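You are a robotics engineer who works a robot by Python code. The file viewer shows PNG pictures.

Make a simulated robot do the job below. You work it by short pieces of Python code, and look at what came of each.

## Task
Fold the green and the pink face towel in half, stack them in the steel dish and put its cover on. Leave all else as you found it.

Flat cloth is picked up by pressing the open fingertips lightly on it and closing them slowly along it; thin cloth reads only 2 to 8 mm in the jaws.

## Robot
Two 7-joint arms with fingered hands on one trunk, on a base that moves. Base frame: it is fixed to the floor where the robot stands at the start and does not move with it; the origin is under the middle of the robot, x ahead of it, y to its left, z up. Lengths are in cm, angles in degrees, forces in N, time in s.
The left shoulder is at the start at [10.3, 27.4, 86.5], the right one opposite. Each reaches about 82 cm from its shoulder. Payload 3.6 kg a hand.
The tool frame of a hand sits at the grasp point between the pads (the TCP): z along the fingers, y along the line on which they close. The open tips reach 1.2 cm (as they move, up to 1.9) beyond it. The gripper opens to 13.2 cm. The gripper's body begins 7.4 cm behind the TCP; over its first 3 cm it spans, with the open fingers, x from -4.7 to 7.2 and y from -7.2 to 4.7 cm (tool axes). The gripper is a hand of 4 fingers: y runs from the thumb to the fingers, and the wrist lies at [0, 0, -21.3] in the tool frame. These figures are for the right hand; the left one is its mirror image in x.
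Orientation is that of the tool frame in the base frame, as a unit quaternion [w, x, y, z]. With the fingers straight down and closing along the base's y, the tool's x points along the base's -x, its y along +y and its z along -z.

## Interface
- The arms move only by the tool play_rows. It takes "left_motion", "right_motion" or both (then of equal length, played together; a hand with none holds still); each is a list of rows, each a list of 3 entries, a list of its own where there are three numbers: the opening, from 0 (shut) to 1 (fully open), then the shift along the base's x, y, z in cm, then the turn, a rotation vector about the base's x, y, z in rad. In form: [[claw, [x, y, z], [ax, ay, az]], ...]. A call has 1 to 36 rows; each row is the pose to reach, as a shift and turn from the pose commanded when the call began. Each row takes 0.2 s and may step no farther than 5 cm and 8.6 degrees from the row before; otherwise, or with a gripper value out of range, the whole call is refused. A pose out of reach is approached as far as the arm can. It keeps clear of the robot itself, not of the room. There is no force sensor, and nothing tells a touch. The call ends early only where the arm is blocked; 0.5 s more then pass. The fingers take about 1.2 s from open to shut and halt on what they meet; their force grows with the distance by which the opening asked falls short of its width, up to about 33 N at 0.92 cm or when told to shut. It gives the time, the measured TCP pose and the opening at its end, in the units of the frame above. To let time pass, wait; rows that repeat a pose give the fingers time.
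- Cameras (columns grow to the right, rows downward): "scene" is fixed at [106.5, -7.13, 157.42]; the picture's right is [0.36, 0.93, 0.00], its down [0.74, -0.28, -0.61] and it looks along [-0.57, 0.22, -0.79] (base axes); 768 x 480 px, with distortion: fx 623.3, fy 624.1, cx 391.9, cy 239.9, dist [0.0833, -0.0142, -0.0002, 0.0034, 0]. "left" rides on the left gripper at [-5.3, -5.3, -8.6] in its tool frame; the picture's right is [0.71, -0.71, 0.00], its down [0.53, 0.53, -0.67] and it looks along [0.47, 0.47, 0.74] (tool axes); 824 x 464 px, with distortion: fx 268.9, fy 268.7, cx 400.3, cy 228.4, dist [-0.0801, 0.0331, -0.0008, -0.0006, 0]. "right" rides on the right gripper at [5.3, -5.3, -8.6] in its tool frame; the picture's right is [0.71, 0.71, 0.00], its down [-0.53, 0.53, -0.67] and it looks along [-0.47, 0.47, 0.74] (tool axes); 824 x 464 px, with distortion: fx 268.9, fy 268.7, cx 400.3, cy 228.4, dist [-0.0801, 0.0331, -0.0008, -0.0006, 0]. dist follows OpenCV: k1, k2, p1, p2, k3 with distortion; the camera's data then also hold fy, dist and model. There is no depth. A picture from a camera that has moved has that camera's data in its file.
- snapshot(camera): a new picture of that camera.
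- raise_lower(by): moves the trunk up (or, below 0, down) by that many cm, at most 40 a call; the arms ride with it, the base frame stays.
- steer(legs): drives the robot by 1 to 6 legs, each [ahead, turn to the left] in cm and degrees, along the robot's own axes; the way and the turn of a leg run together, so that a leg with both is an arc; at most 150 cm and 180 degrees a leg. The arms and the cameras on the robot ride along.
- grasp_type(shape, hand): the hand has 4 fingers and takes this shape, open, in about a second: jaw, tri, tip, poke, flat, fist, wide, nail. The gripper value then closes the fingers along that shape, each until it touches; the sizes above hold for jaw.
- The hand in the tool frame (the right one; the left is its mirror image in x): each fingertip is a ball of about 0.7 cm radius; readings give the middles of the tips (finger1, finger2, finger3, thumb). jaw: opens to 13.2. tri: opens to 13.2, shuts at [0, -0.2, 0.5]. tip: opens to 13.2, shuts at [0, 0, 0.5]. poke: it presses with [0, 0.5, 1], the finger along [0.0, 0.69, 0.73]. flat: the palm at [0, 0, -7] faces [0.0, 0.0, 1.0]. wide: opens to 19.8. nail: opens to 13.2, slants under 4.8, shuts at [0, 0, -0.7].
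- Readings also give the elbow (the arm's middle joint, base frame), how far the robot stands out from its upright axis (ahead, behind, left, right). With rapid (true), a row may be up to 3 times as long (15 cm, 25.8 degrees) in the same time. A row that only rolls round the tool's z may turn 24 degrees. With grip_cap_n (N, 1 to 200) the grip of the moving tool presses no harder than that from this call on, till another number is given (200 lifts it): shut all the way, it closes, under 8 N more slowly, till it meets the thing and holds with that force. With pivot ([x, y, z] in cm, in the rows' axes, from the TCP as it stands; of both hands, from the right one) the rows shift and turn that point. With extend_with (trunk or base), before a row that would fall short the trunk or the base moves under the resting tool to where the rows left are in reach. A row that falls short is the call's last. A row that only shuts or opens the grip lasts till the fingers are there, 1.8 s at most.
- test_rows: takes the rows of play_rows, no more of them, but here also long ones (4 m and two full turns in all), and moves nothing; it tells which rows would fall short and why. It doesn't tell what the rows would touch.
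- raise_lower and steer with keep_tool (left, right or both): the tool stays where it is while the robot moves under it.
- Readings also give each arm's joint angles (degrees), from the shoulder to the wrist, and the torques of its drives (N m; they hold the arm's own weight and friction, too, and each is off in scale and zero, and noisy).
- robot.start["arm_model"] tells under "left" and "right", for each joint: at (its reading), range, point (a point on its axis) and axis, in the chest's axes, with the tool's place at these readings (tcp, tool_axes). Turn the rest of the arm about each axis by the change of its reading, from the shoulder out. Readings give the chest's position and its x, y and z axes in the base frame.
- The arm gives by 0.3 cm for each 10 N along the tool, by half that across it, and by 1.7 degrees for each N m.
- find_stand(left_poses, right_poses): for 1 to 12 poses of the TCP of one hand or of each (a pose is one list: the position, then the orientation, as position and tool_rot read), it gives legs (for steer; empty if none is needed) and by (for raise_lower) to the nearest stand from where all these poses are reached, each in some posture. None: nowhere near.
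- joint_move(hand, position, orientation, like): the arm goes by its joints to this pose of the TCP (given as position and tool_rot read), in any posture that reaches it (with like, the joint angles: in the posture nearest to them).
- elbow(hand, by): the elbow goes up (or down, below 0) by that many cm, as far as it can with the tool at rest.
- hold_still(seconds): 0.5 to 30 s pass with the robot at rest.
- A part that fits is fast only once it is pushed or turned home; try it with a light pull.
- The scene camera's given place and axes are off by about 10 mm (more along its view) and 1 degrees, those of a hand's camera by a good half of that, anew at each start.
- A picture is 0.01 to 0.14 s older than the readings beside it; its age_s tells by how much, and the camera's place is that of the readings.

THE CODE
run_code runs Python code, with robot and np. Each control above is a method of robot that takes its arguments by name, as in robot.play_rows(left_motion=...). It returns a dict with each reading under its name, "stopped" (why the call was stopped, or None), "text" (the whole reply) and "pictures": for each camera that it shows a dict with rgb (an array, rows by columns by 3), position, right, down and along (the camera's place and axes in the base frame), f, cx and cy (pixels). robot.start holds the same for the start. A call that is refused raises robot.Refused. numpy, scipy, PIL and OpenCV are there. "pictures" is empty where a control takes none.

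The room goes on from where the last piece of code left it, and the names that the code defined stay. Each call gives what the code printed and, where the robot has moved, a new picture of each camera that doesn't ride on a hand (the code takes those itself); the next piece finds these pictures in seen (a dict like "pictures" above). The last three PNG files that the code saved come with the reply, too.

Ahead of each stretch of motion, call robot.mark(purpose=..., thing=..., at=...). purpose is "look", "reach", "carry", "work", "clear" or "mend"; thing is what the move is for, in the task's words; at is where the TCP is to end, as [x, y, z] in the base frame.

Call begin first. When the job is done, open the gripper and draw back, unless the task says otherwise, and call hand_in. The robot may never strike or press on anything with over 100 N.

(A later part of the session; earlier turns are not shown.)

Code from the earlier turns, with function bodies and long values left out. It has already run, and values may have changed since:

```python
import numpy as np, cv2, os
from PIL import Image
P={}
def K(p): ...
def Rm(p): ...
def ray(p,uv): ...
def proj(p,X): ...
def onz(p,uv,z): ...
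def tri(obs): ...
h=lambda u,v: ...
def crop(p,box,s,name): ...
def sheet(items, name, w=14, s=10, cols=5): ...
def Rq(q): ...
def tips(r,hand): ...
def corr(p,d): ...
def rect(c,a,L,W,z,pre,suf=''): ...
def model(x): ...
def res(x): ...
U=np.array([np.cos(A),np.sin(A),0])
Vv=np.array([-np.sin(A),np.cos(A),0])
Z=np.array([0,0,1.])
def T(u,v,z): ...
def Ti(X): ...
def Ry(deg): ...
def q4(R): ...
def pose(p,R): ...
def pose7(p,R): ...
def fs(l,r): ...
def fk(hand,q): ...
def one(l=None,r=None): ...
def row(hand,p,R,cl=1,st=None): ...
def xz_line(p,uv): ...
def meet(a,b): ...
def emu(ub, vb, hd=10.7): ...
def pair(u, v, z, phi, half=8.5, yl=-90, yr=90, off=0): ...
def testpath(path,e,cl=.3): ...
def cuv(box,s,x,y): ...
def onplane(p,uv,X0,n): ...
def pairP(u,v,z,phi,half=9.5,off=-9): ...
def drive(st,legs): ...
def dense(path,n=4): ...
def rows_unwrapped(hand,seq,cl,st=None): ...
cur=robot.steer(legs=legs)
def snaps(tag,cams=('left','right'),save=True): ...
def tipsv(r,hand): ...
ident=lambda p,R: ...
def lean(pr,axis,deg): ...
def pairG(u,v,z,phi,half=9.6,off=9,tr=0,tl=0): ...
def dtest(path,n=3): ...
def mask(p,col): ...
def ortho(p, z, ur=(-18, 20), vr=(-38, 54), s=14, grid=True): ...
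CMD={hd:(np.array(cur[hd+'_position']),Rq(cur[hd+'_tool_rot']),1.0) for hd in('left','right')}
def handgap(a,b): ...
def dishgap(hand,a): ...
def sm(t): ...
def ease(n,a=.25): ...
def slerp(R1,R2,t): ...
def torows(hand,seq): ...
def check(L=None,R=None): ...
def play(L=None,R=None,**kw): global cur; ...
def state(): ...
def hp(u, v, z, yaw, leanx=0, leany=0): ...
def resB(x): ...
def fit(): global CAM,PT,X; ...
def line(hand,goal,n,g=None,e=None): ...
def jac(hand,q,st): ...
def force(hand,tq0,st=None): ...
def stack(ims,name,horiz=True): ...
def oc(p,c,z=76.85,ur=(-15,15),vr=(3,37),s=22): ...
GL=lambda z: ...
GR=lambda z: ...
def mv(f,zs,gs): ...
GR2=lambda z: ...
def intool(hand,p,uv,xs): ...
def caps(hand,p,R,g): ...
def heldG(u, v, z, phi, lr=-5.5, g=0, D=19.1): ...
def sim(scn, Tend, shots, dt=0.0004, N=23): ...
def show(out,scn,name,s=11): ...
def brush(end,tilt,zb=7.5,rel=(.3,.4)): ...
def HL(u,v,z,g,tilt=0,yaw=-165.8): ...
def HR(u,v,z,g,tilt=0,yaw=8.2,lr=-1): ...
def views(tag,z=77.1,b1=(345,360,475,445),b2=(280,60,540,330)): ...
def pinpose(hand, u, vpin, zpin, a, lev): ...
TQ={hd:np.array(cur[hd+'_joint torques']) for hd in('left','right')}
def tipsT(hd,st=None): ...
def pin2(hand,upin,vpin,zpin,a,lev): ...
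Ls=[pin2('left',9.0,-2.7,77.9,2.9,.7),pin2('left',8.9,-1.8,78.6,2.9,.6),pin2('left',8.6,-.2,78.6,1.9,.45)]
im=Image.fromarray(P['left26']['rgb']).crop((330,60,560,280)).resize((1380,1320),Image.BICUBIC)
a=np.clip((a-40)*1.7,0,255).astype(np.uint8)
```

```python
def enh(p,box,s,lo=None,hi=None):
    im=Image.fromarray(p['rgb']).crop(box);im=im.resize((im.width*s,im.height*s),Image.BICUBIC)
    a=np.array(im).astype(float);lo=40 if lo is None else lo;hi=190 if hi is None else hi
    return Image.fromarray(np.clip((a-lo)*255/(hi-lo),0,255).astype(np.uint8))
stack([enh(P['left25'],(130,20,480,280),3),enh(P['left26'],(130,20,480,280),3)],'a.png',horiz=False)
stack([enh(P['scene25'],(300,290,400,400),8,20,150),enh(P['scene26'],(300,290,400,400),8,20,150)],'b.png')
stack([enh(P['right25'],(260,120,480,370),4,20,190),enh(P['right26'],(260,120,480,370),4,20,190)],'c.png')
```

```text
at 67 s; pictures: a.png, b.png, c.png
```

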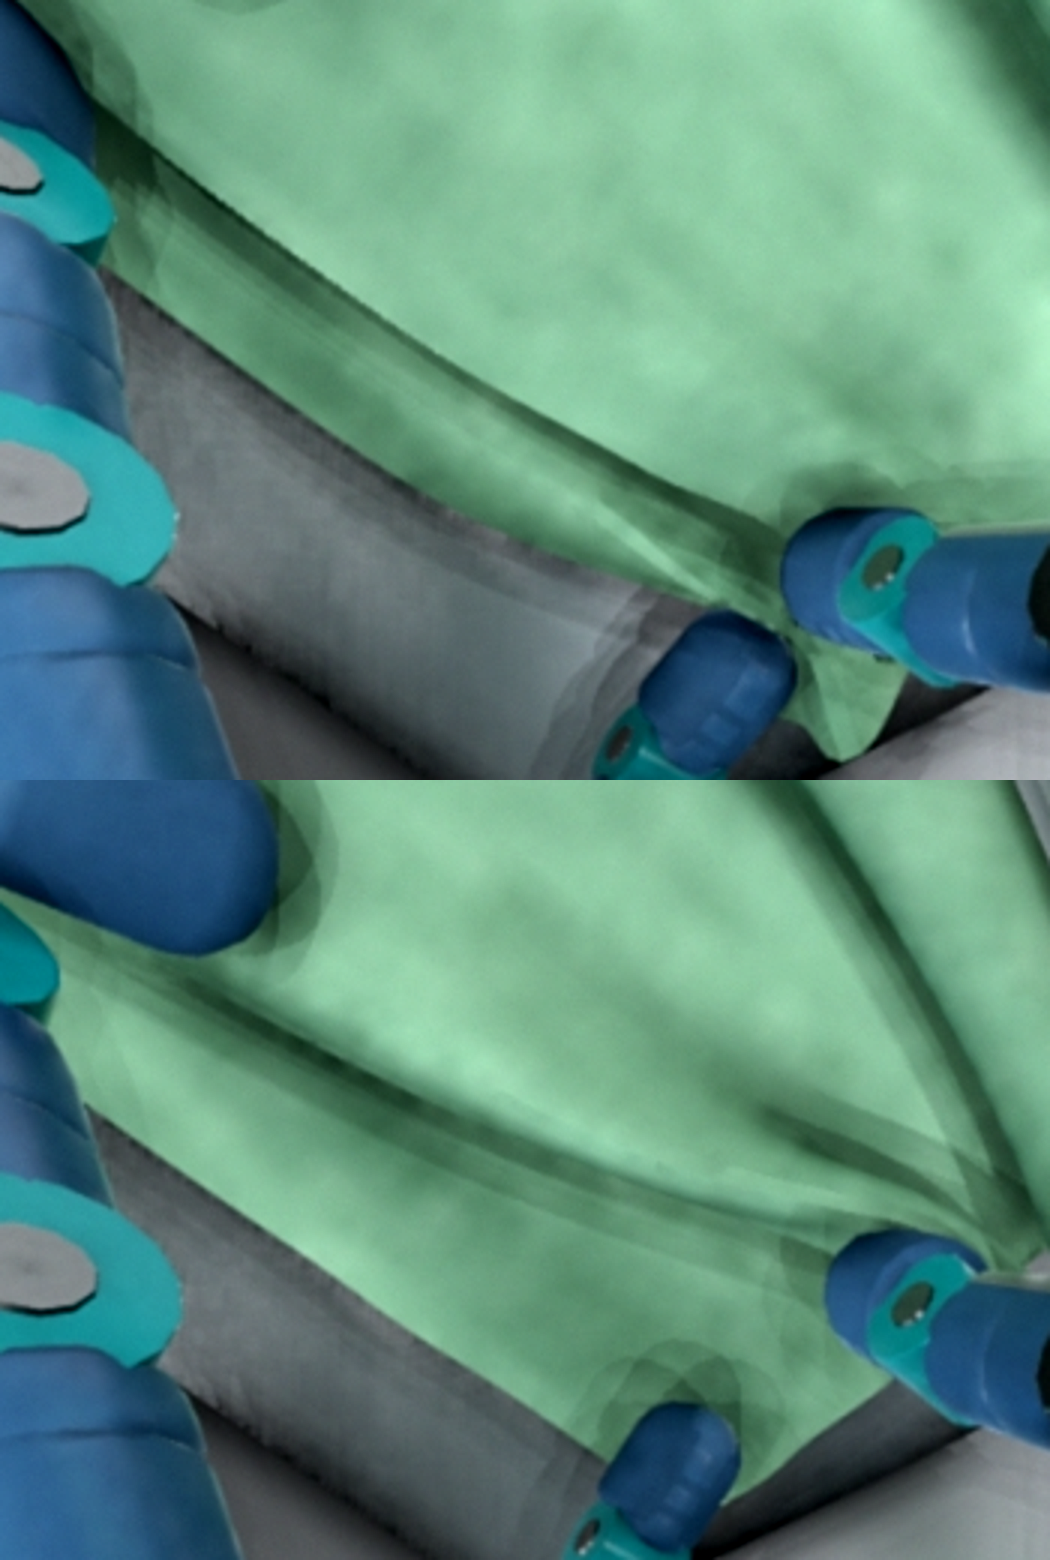

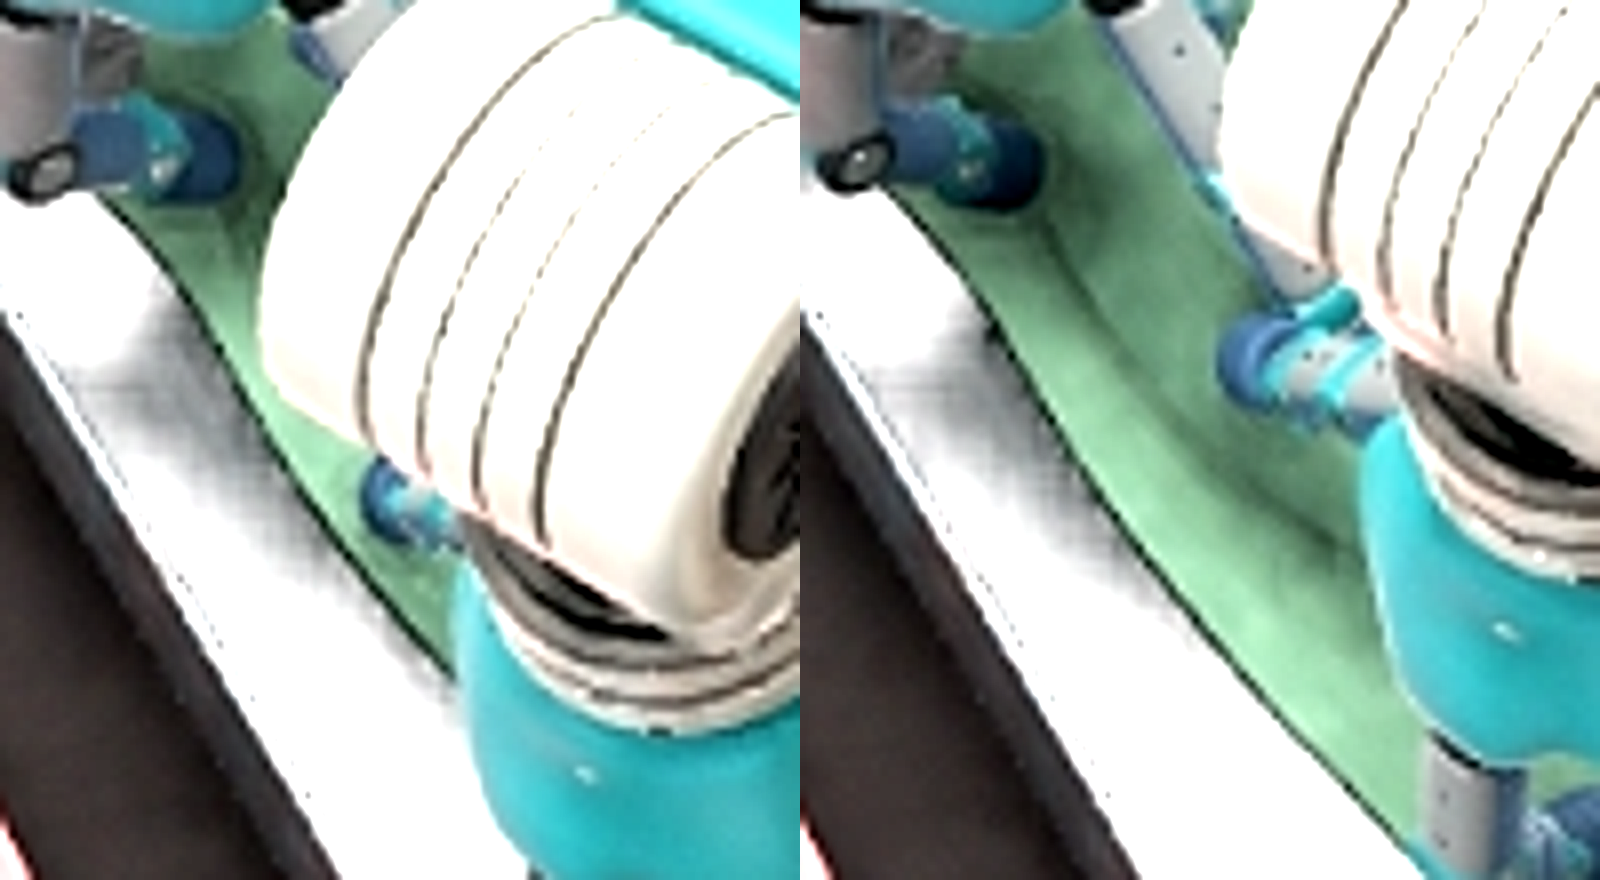

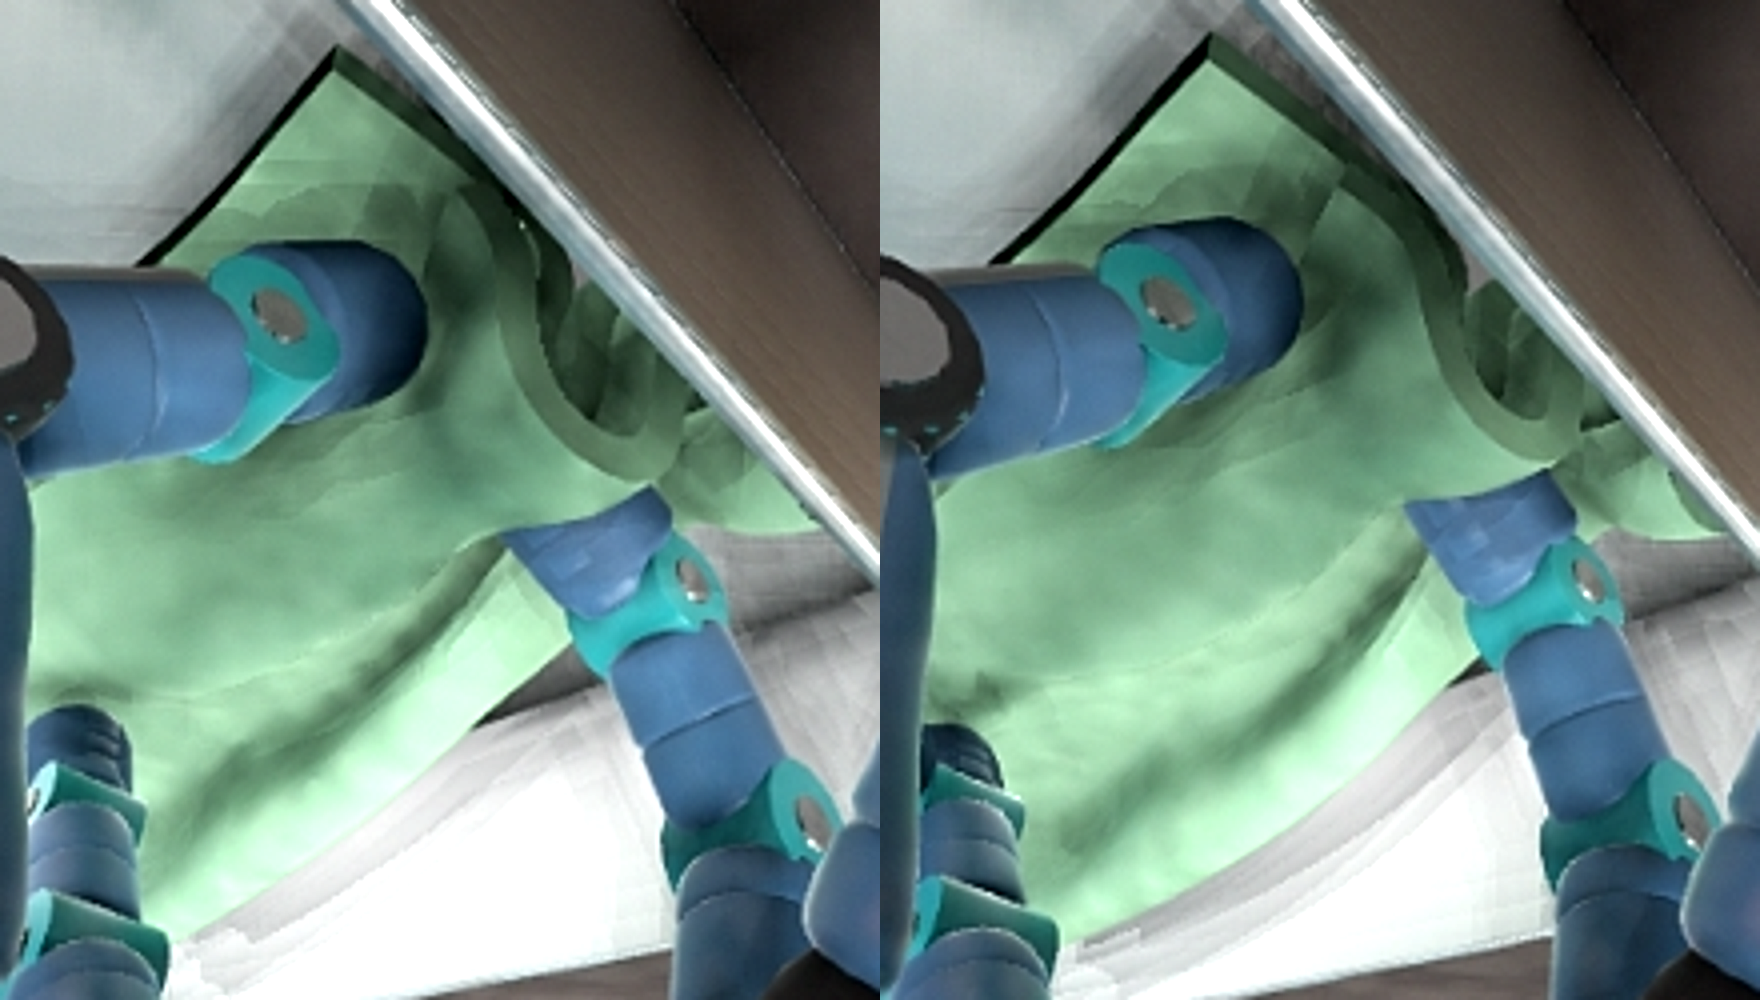

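```python
def tst(L,R):
    print('\n'.join(l for l in robot.test_rows(left_motion=torows('left',L),right_motion=torows('right',R))['text'].split('\n') if 'fingertips' not in l))
for z in (92,95,98):
    for v in (0,5.5):
        print(z,v);tst([HL(9.0,v,z,0)],[HR(-9.0,v,z,0)])
print('release gaps')
for v in (2,2.5,3,3.5,4):
    for tl in (0,10,20,30):
        print(v,tl,[ (round(dishgap('left',HL(9,v,z,g,tl)),1),round(dishgap('right',HR(-9,v,z,g,tl)),1)) for z,g in((79,0),(79,.15),(79.8,.2))])
```

```text
92 0
every row is in reach
92 5.5
every row is in reach
95 0
every row is in reach
95 5.5
every row is in reach
98 0
every row is in reach
98 5.5
every row is in reach
release gaps
2 0 [(np.float64(0.9), np.float64(0.8)), (np.float64(0.6), np.float64(0.5)), (np.float64(0.8), np.float64(0.8))]
2 10 [(np.float64(1.2), np.float64(1.2)), (np.float64(1.3), np.float64(1.3)), (np.float64(1.4), np.float64(1.4))]
2 20 [(np.float64(1.3), np.float64(1.0)), (np.float64(1.7), np.float64(1.8)), (np.float64(1.7), np.float64(1.9))]
2 30 [(np.float64(1.3), np.float64(0.8)), (np.float64(1.7), np.float64(1.0)), (np.float64(1.7), np.float64(1.7))]
2.5 0 [(np.float64(0.5), np.float64(0.4)), (np.float64(0.2), np.float64(0.1)), (np.float64(0.4), np.float64(0.3))]
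2.5 10 [(np.float64(1.2), np.float64(1.2)), (np.float64(0.9), np.float64(0.8)), (np.float64(1.0), np.float64(0.9))]
2.5 20 [(np.float64(1.3), np.float64(1.0)), (np.float64(1.5), np.float64(1.4)), (np.float64(1.4), np.float64(1.4))]
2.5 30 [(np.float64(1.3), np.float64(0.8)), (np.float64(1.7), np.float64(0.9)), (np.float64(1.7), np.float64(1.6))]
3 0 [(np.float64(0.1), np.float64(0.0)), (np.float64(-0.3), np.float64(-0.3)), (np.float64(-0.0), np.float64(-0.1))]
3 10 [(np.float64(0.8), np.float64(0.8)), (np.float64(0.4), np.float64(0.4)), (np.float64(0.5), np.float64(0.4))]
3 20 [(np.float64(1.3), np.float64(1.0)), (np.float64(1.0), np.float64(0.9)), (np.float64(1.0), np.float64(0.9))]
3 30 [(np.float64(1.3), np.float64(0.8)), (np.float64(1.5), np.float64(0.8)), (np.float64(1.3), np.float64(1.3))]
3.5 0 [(np.float64(-0.3), np.float64(-0.4)), (np.float64(-0.7), np.float64(-0.8)), (np.float64(-0.5), np.float64(-0.5))]
3.5 10 [(np.float64(0.4), np.float64(0.3)), (np.float64(-0.1), np.float64(-0.1)), (np.float64(0.0), np.float64(-0.0))]
3.5 20 [(np.float64(1.0), np.float64(0.9)), (np.float64(0.5), np.float64(0.4)), (np.float64(0.5), np.float64(0.5))]
3.5 30 [(np.float64(1.3), np.float64(0.8)), (np.float64(1.0), np.float64(0.8)), (np.float64(0.8), np.float64(0.8))]
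4 0 [(np.float64(-0.7), np.float64(-0.8)), (np.float64(-1.0), np.float64(-1.0)), (np.float64(-0.9), np.float64(-1.0))]
4 10 [(np.float64(-0.1), np.float64(-0.1)), (np.float64(-0.5), np.float64(-0.6)), (np.float64(-0.5), np.float64(-0.5))]
4 20 [(np.float64(0.5), np.float64(0.5)), (np.float64(0.0), np.float64(-0.0)), (np.float64(0.0), np.float64(-0.0))]
4 30 [(np.float64(1.0), np.float64(0.8)), (np.float64(0.5), np.float64(0.4)), (np.float64(0.3), np.float64(0.3))]
at 67 s; pictures: scene
```

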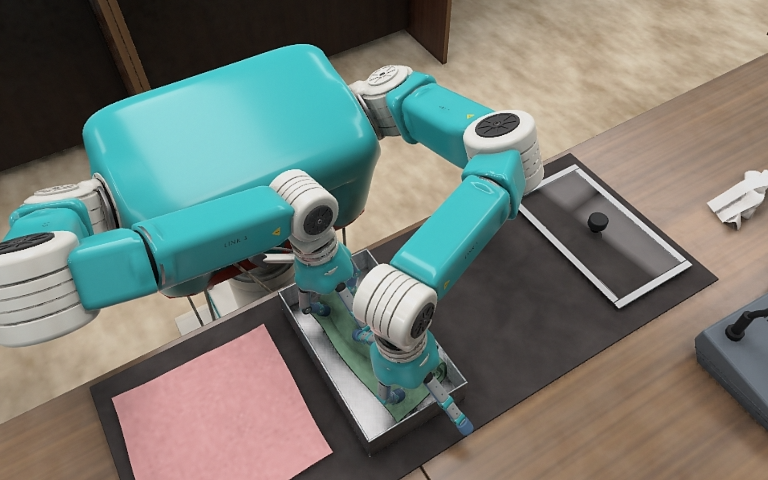

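```python
c0=CMD['right']
def sh(c,du=0,dv=0,dz=0,g=None): return (c[0]+U*du+Vv*dv+Z*dz,c[1],c[2] if g is None else g)
Rs=[sh(c0,0,.6),sh(c0,0,1.3),sh(c0,0,1.6,.1),sh(c0,0,1.6,1.2),sh(c0,0,1.5,2.6),pin2('right',-8.5,-1.9,80.0,.87,.25),pin2('right',-8.5,-2.3,79.4,.87,.25)]
gl=HL(9.15,.25,79.2,.227)
Ls=line('left',gl,7,g=.227,e=[.3,.65,.9,1,1,1,1]);Ls=[(p,r,.227) for p,r,g in Ls]
check(Ls,Rs)
```

```text
left step 0.58 2.3 dish gap [1.6 1.9 1.8 1.7 1.7 1.7 1.7]
right step 2.15 3.4 dish gap [1.4 1.4 1.1 1.4 1.9 1.6 1.1]
hand gap [ 0.4  1.6  2.2  2.3  2.2  0.4 -0.1]
every row is in reach
at 67 s; pictures: scene
```

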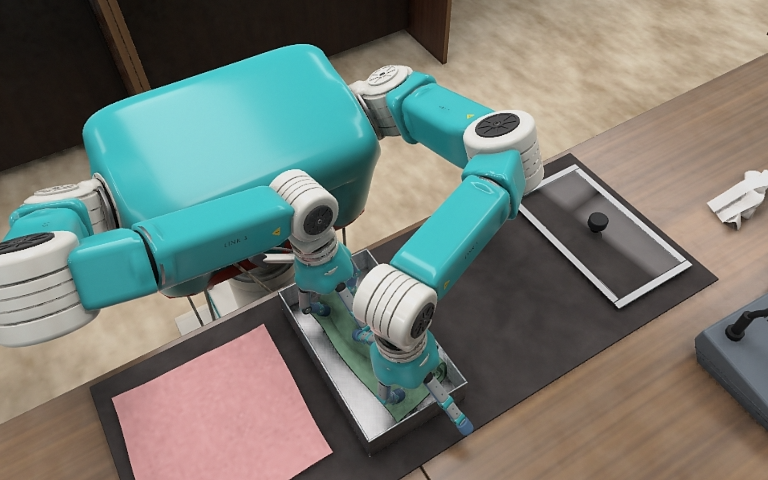

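```python
def caps(hand,p,R,g):
    sx=1 if hand=='right' else -1;t=.9+6.4*g;L=[];pip=3.9+2*g;dip=2.2+4.7*g;sp=(8.0,.3) if g<.01 else (9.6,-.9)
    for s in(1,-1):
        L+=[([s*3.8,0,-7.1],[s*sp[0],0,sp[1]],.95),([0,s*3.8,-7.1],[0,s*pip,-3.5],.95),([0,s*pip,-3.5],[0,s*dip,-1.3],.95),([0,s*dip,-1.3],[0,s*t,.4],.85)]
    L+=[([0,0,-11],[0,0,-22],4.8),([sx*3,-3,-13],[sx*5.9,-5.9,-9.5],1.9)]
    return [(p+R.apply(np.linspace(a,b,9)),r) for a,b,r in L]
def gaps(L,R):
    n=len(L or R);L2=L or [CMD['left']]*n;R2=R or [CMD['right']]*n
    return min(min(dishgap('left',a) for a in L2),min(dishgap('right',a) for a in R2)),min(handgap(a,b) for a,b in zip(L2,R2))
gl=HL(9.15,-1.0,79.4,.227)
Ls=line('left',gl,7,g=.227,e=[.2,.45,.7,.9,1,1,1]);Ls=[(p,r,.227) for p,r,g in Ls]
check(Ls,Rs);G=gaps(Ls,Rs)
if min(G)>.35:
    robot.mark(purpose='mend',thing='green face towel',at=[float(x) for x in Rs[-1][0]])
    play(Ls,Rs)
    o=snaps('27',('left','right','scene'),save=False)
    Image.fromarray(P['left27']['rgb']).resize((1648,928),Image.BICUBIC).save('a.png')
    crop(P['right27'],(260,60,580,330),4,'b.png')
    stack([oc(P[c+'27'],c,76.9,(-14,14),(-9,9),28) for c in('left','scene','right')],'c.png')
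```

```text
left step 0.69 1.7 dish gap [1.8 2.  2.  1.8 1.6 1.6 1.6]
right step 2.15 3.4 dish gap [1.4 1.4 1.1 1.4 1.9 1.8 1.1]
hand gap [0.5 1.8 2.8 3.3 3.4 1.2 0.7]
every row is in reach
t 68.5 stopped None
left [ 9.06 -1.11 79.63] err [-0.07 -0.13  0.23] [-0.19  0.31  0.28] gap 2.84 
  tips [[-9.56, 0.02, -0.78], [0.02, 2.11, 0.57], [9.61, -0.02, -1.0], [-0.01, -2.11, 0.5]] 
  tq [15.48, 4.68, 4.92, -1.56, 0.03, 0.0, 0.07] q [125.9, 30.2, -81.7, 68.1, 111.8, -94.0, -9.8]
right [-8.63 -1.49 80.07] err [0.02 0.03 0.07] [-0.21  0.07 -0.14] gap 0.82 
  tips [[9.54, 0.04, -0.91], [-0.01, 1.04, 0.57], [-9.54, -0.01, -0.91], [-0.08, -1.3, 0.44]] 
  tq [10.41, 3.04, 4.32, -2.94, 0.07, -0.02, 0.0] q [138.8, 43.6, -84.9, 114.0, 119.0, -70.5, -2.0]
at 69 s; pictures: scene, a.png, b.png, c.png
```

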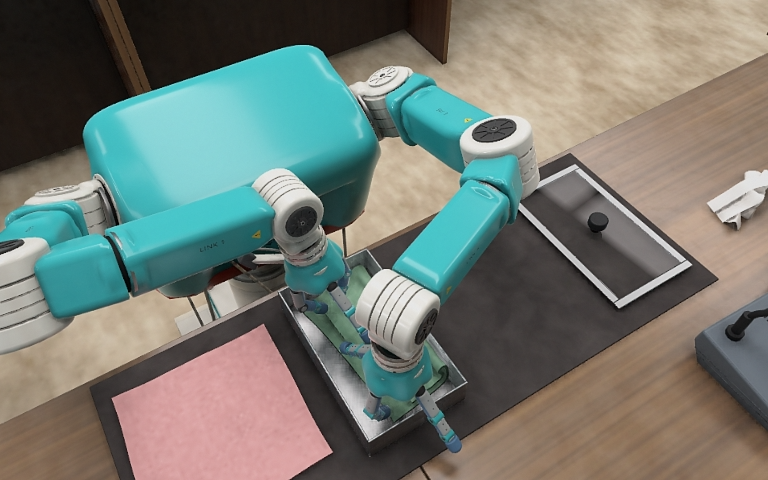

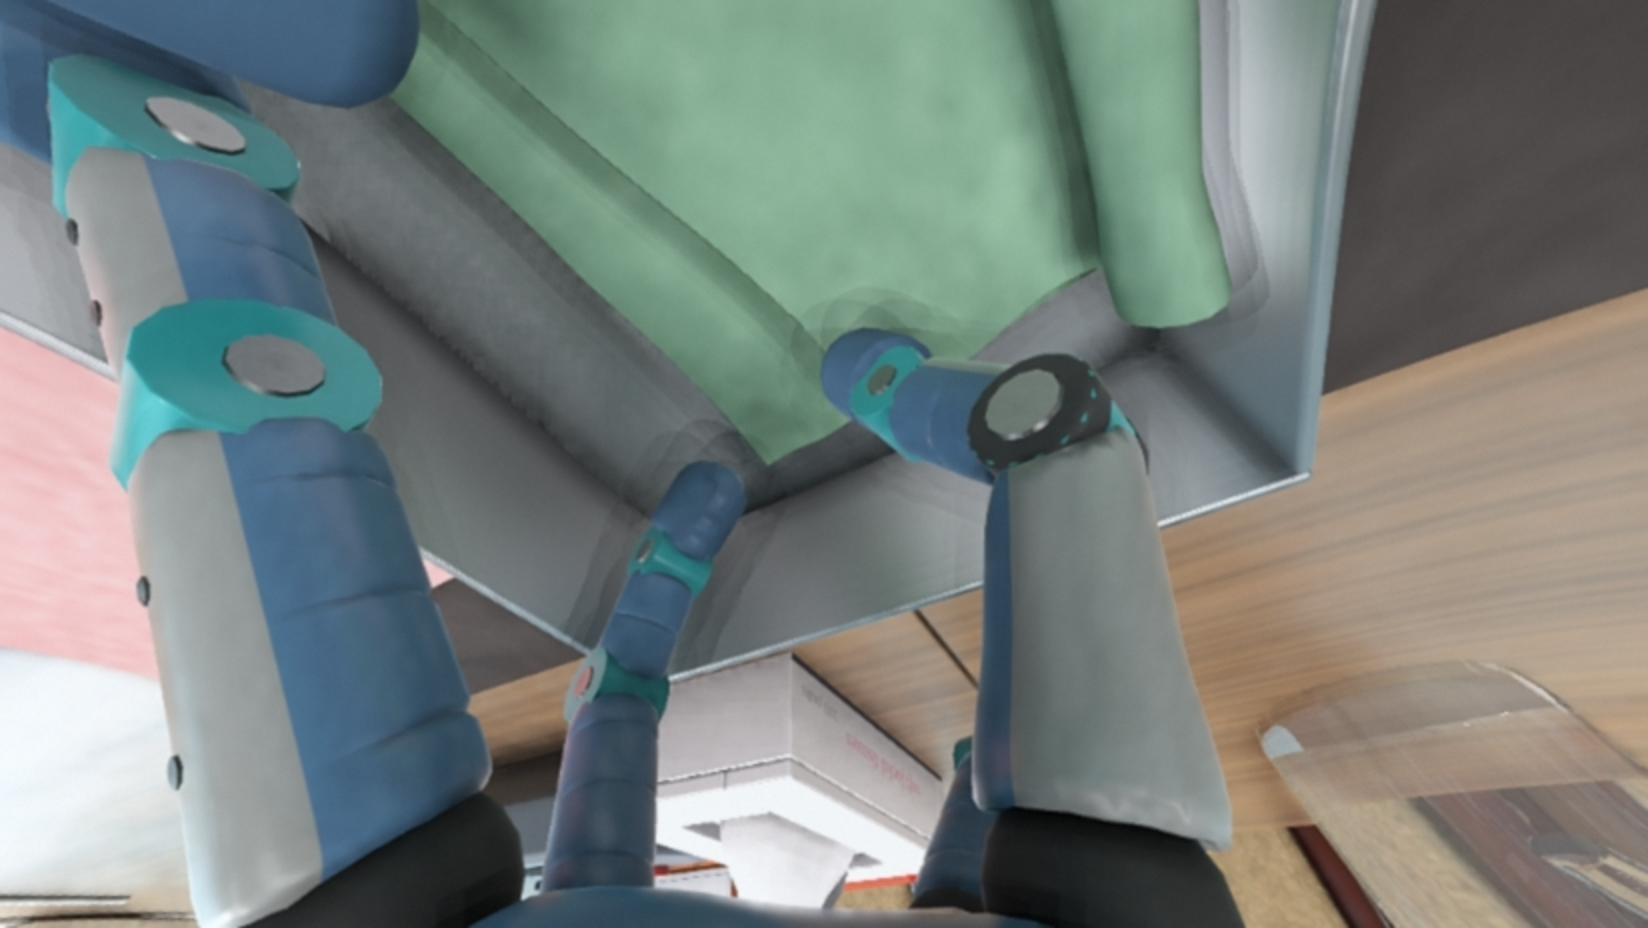

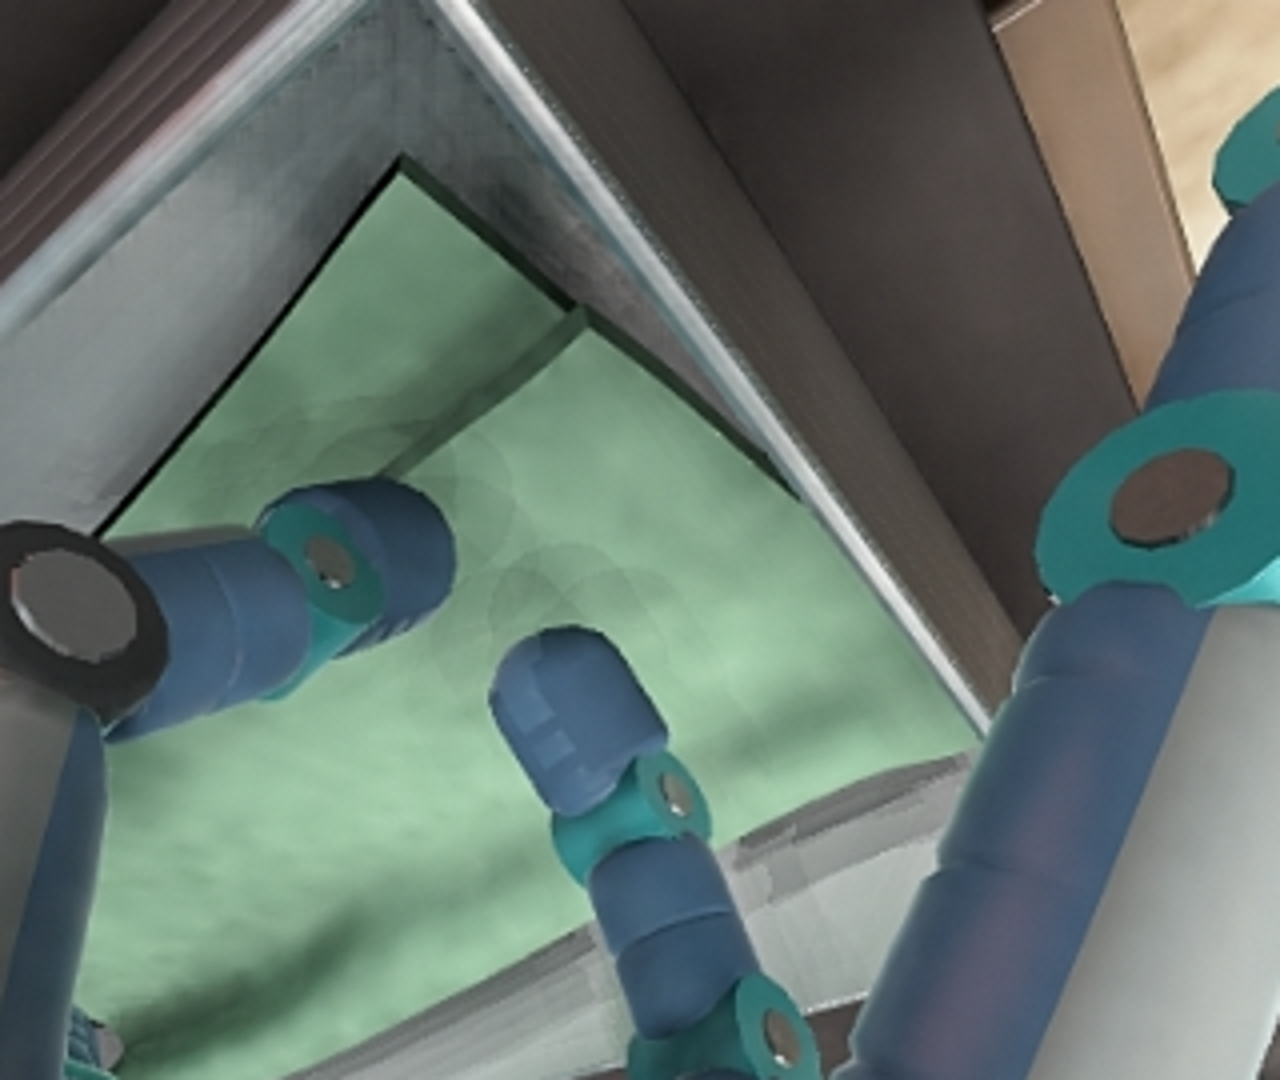

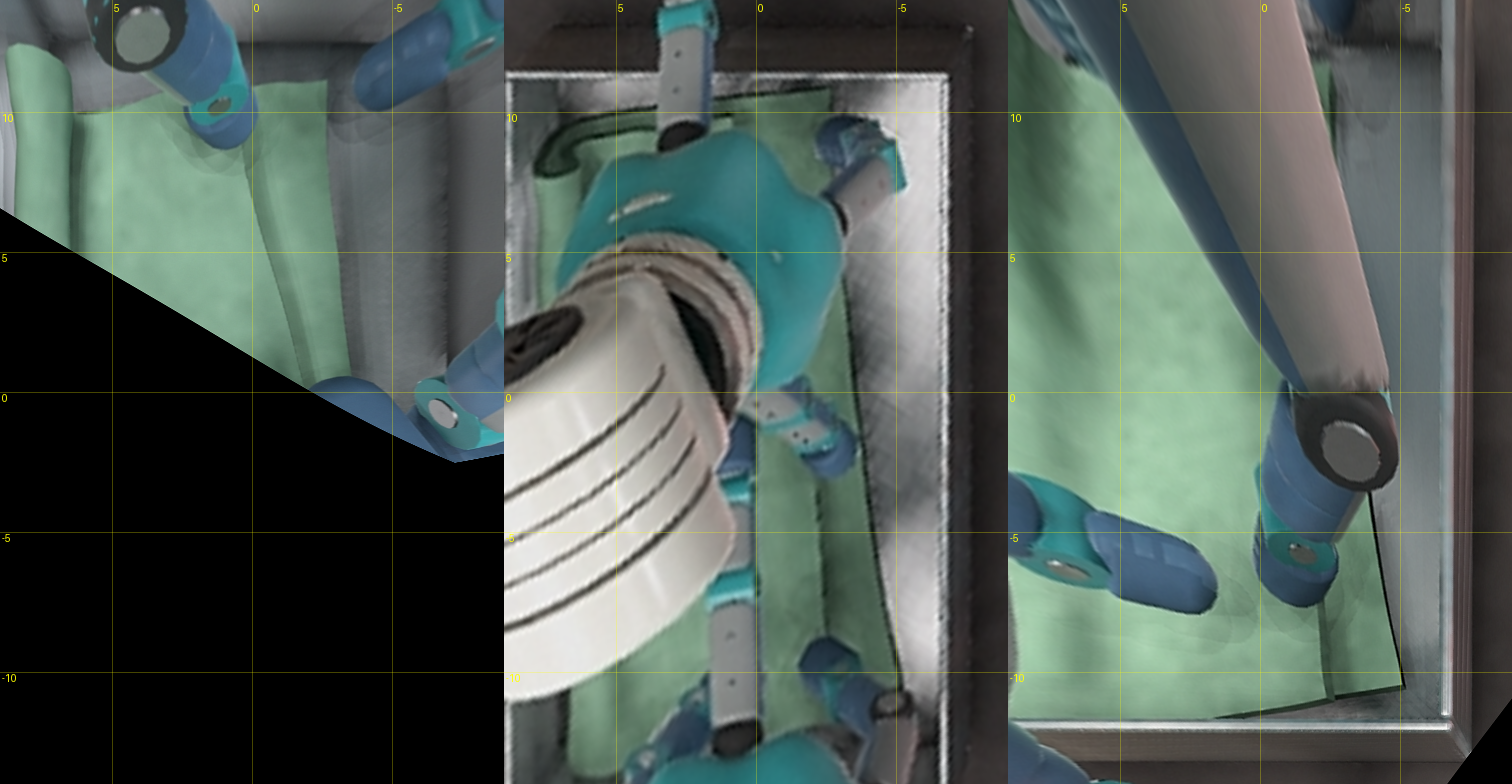

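```python
pR=corr(P['right27'],CAM['right']);box=(260,60,580,330)
def tipsnow(hd,st=None):
    st=st or cur;p,R_=tipsT(hd,st);t=st[hd+'_fingertips'];return [p+R_.apply(t[i]) for i in(1,3)]
for X in tipsnow('right'): print('tip',Ti(X).round(2),'px',((proj(pR,X)[0]-box[:2]+.5)*4).round())
for name,pts,zs in (('bottom edge',[(401,176),(300,298),(200,420),(110,530)],[76.85]),('top edge',[(588,327),(500,400),(410,470)],[77.2,77.5]),('top edge foot',[(578,305),(480,385),(385,465)],[76.85]),('side',[(401,176),(560,305),(590,328),(790,492)],[76.85,77.2]),('crease',[(965,756),(740,840),(590,925),(300,1075)],[77.5,78])):
    for z in zs: print(name,z,[Ti(onz(pR,cuv(box,4,*q),z))[:2].round(2).tolist() for q in pts])
pL=corr(P['left27'],CAM['left'])
for X in tipsnow('left'): print('tip',Ti(X).round(2),'px',(proj(pL,X)[0]*2+.5).round())
for name,pts,zs in (('bottom edge',[(768,463),(700,385),(600,280),(500,190),(400,100)],[76.85]),('top edge',[(822,348),(760,282),(680,212),(580,130),(440,12)],[77.2,77.5]),('side',[(768,463),(840,430),(975,352),(1090,275)],[76.85,77.2])):
    for z in zs: print(name,z,[Ti(onz(pL,h(*q),z))[:2].round(2).tolist() for q in pts])
print(TQ)
```

```text
tip [-8.72 -0.39 79.65] px [547. 668.]
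tip [-8.34 -2.69 79.46] px [392. 564.]
bottom edge 76.85 [[-10.4, -5.0], [-8.52, -4.66], [-6.28, -4.25], [-3.81, -3.82]]
top edge 77.2 [[-11.0, -2.52], [-9.58, -2.35], [-8.0, -2.22]]
top edge 77.5 [[-11.1, -2.69], [-9.72, -2.52], [-8.19, -2.39]]
top edge foot 76.85 [[-10.96, -2.64], [-9.37, -2.48], [-7.59, -2.28]]
side 76.85 [[-10.4, -5.0], [-10.8, -2.76], [-10.9, -2.3], [-11.58, 1.45]]
side 77.2 [[-10.53, -5.11], [-10.92, -2.94], [-11.01, -2.5], [-11.68, 1.13]]
crease 77.5 [[-11.42, 8.26], [-6.93, 8.21], [-2.62, 9.31], [9.29, 11.85]]
crease 78 [[-11.57, 7.46], [-7.3, 7.41], [-3.19, 8.45], [8.14, 10.88]]
tip [ 9.6  -3.15 79.06] px [709. 495.]
tip [ 8.52  0.93 79.13] px [846. 387.]
bottom edge 76.85 [[11.14, -2.64], [8.15, -2.65], [4.94, -2.82], [2.6, -3.17], [0.72, -3.46]]
top edge 77.2 [[8.58, 0.45], [6.6, 0.12], [4.67, -0.4], [2.69, -1.0], [0.44, -1.66]]
top edge 77.5 [[8.42, 0.53], [6.49, 0.21], [4.62, -0.3], [2.7, -0.88], [0.51, -1.52]]
side 76.85 [[11.14, -2.64], [11.13, -0.41], [10.67, 3.38], [10.1, 6.14]]
side 77.2 [[10.88, -2.45], [10.86, -0.3], [10.42, 3.37], [9.87, 6.04]]
{'left': array([15.35,  4.15,  5.1 , -1.9 ,  0.05, -0.07,  0.03]), 'right': array([10.27,  6.03,  4.83, -3.29,  0.  , -0.14, -0.09])}
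at 69 s; pictures: none, as the robot has not moved
```

```python
Rs=[pin2('right',-8.55,-2.2,78.3,.87,.25),pin2('right',-8.55,-2.15,77.35,.87,.25)]+[pin2('right',-8.55,-2.15+d,77.35,.87,.25) for d in(.5,1.3,1.9)]+[pin2('right',-8.55,-.3,78.3,.87,.25),pin2('right',-8.55,-1.5,78.4,.87,.2),pin2('right',-8.55,-2.3,78.1,.87,.17)]
gl=pin2('left',9.55,-2.35,78.0,1.13,.15)
Ls=line('left',gl,8,e=[.1,.25,.45,.65,.8,.9,1,1]);Ls=[(p,r,gl[2]) for p,r,g in Ls]
check(Ls,Rs);G=gaps(Ls,Rs)
if min(G)>.2:
    play(Ls,Rs)
    o=snaps('28',('left','right','scene'),save=False)
    crop(P['left28'],(250,40,600,330),4,'a.png')
    crop(P['right28'],(260,60,580,330),4,'b.png')
    stack([oc(P[c+'28'],c,76.9,(-14,14),(-9,9),28) for c in('left','scene','right')],'c.png')
```

```text
left step 0.18 0.7 dish gap [1.8 1.6 1.4 1.3 1.1 1.1 1.  1. ]
right step 1.19 1.7 dish gap [0.6 0.5 1.  1.1 1.1 1.7 1.4 0.6]
hand gap [0.9 1.  1.6 2.4 3.1 3.1 2.1 1.4]
every row is in reach
t 70.6 stopped None
left [ 9.22 -1.33 78.77] err [-0.04 -0.05  0.22] [-0.13 -0.06  0.15] gap 0.81 
  tips [[-9.42, -0.08, -0.71], [-0.01, 0.96, 0.5], [9.61, -0.02, -1.0], [0.0, -1.18, 0.61]] 
  tq [15.79, 4.36, 4.82, -1.6, 0.02, -0.05, 0.04] q [125.9, 27.1, -83.3, 65.0, 110.8, -95.9, -10.4]
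right [-8.62 -1.3  78.99] err [0.05 0.21 0.33] [ 0.04  0.05 -0.02] gap 0.31 
  tips [[9.38, 0.01, -0.75], [0.03, 0.81, 0.54], [-9.5, 0.03, -0.83], [-0.03, -0.95, 0.49]] 
  tq [10.53, 3.26, 4.59, -2.63, 0.08, 0.01, -0.06] q [138.6, 41.6, -86.2, 113.7, 118.1, -70.9, -1.2]
at 71 s; pictures: scene, a.png, b.png, c.png
```

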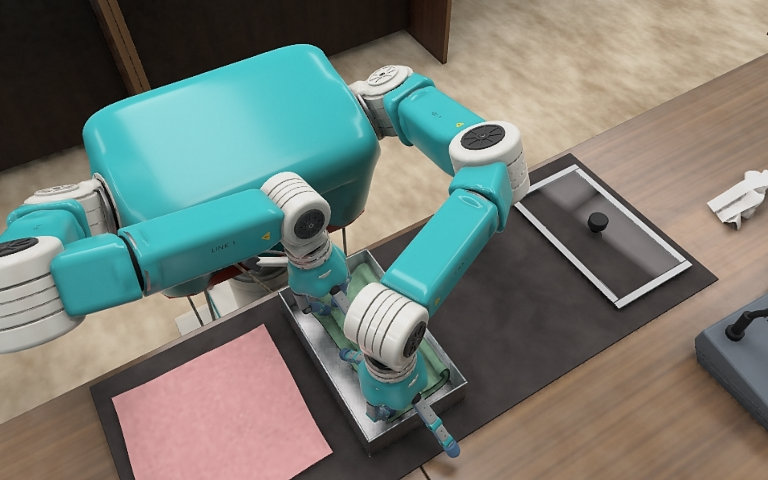

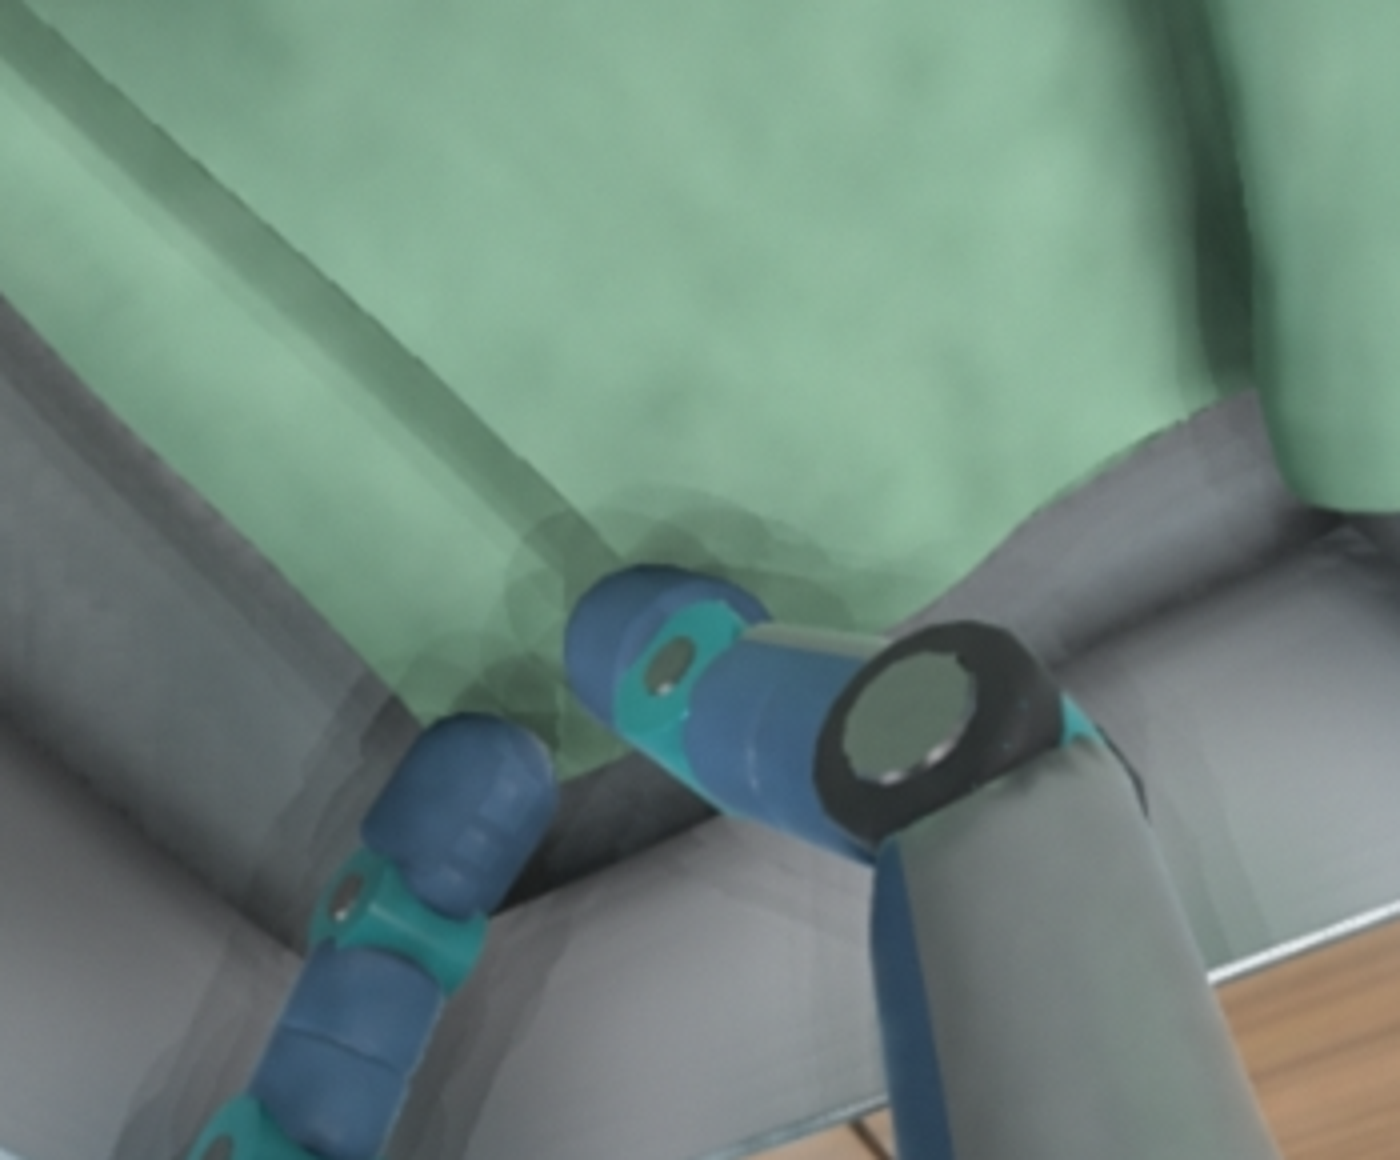

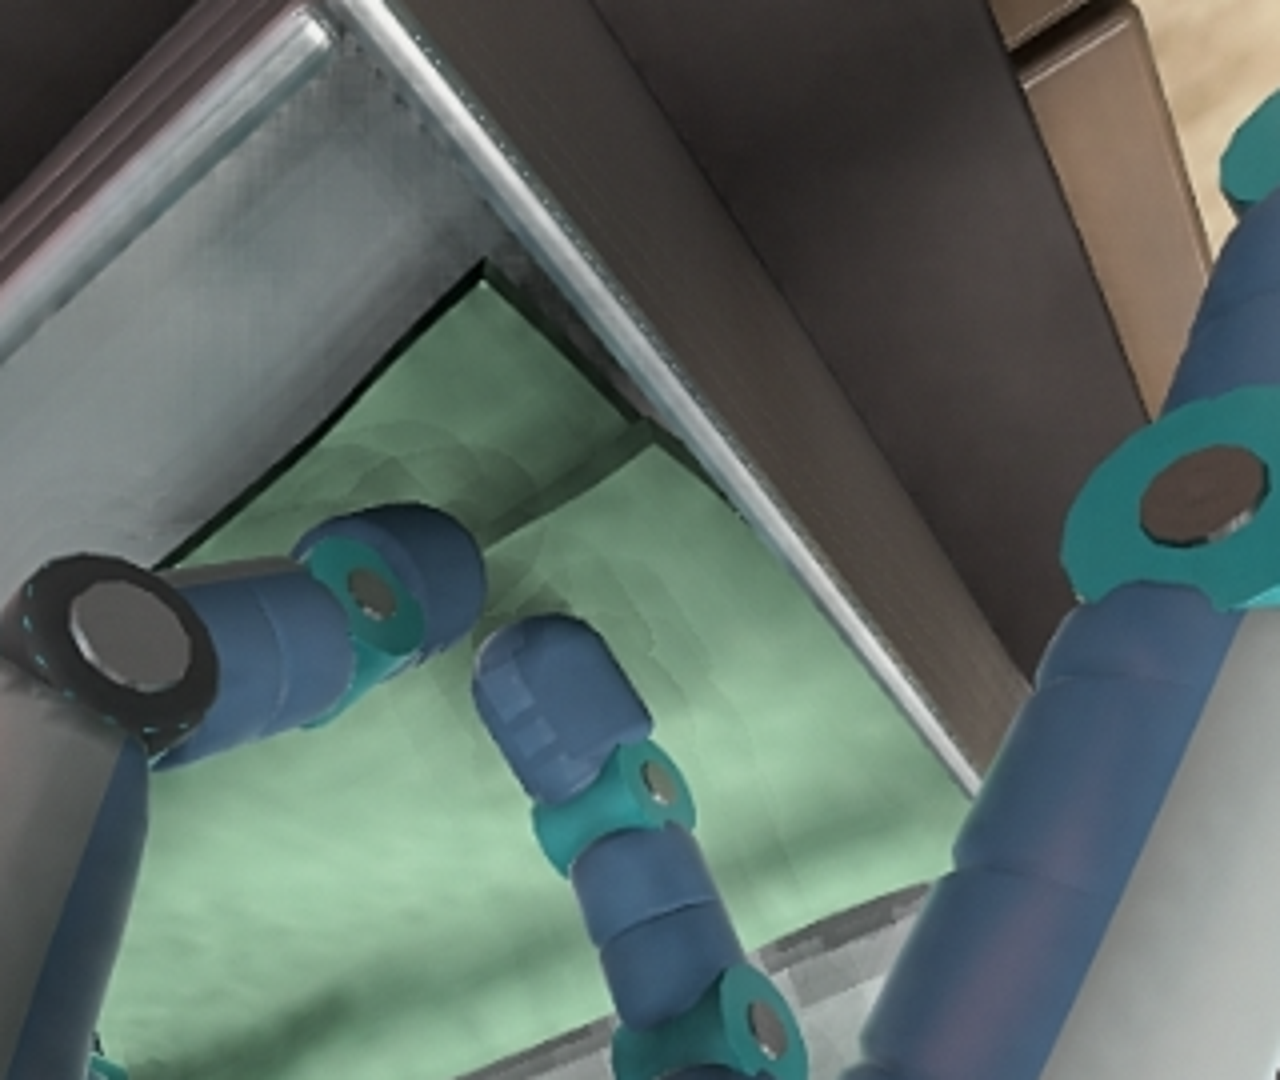

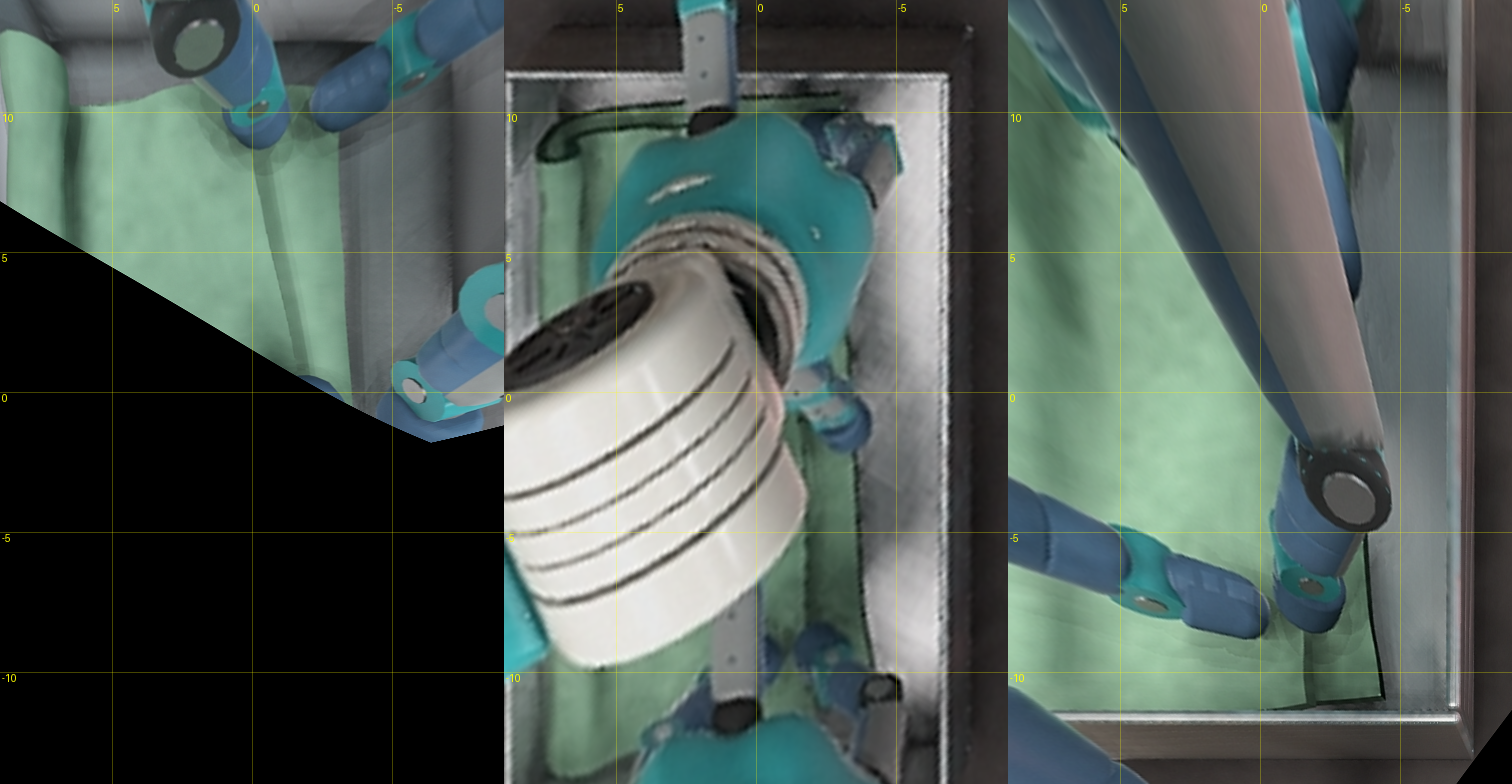

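```python
Rs=[pin2('right',-8.6,v,z,a,l) for v,z,a,l in [(-3.05,77.9,.87,.03),(-3.15,77.05,.87,0),(-3.1,77.0,.87,.03),(-2.6,76.97,.87,.2),(-1.95,76.95,.87,.36),(-1.95,76.95,1.35,.4),(-1.95,76.95,1.85,.42),(-1.95,76.95,2.3,.42)]]
Ls=[pin2('left',9.5,v,z,a,l) for v,z,a,l in [(-2.3,78.0,1.13,.2),(-2.3,77.9,1.13,.22),(-2.25,77.7,1.13,.25),(-2.2,77.3,1.13,.3),(-2.2,77.05,1.13,.3),(-2.2,77.05,1.53,.33),(-2.2,77.05,1.93,.35),(-2.2,77.05,2.3,.35)]]
check(Ls,Rs);G=gaps(Ls,Rs);print(G)
```

```text
left step 0.41 1.4 dish gap [0.9 0.9 0.9 0.8 0.8 1.2 1.3 1.2]
right step 0.87 5.6 dish gap [0.2 0.1 0.1 0.2 0.3 1.  1.1 1.1]
hand gap [0.8 0.8 0.7 1.  1.4 1.6 1.7 1.8]
every row is in reach
(np.float64(0.09239708533205335), np.float64(0.7301068104511548))
at 71 s; pictures: scene
```

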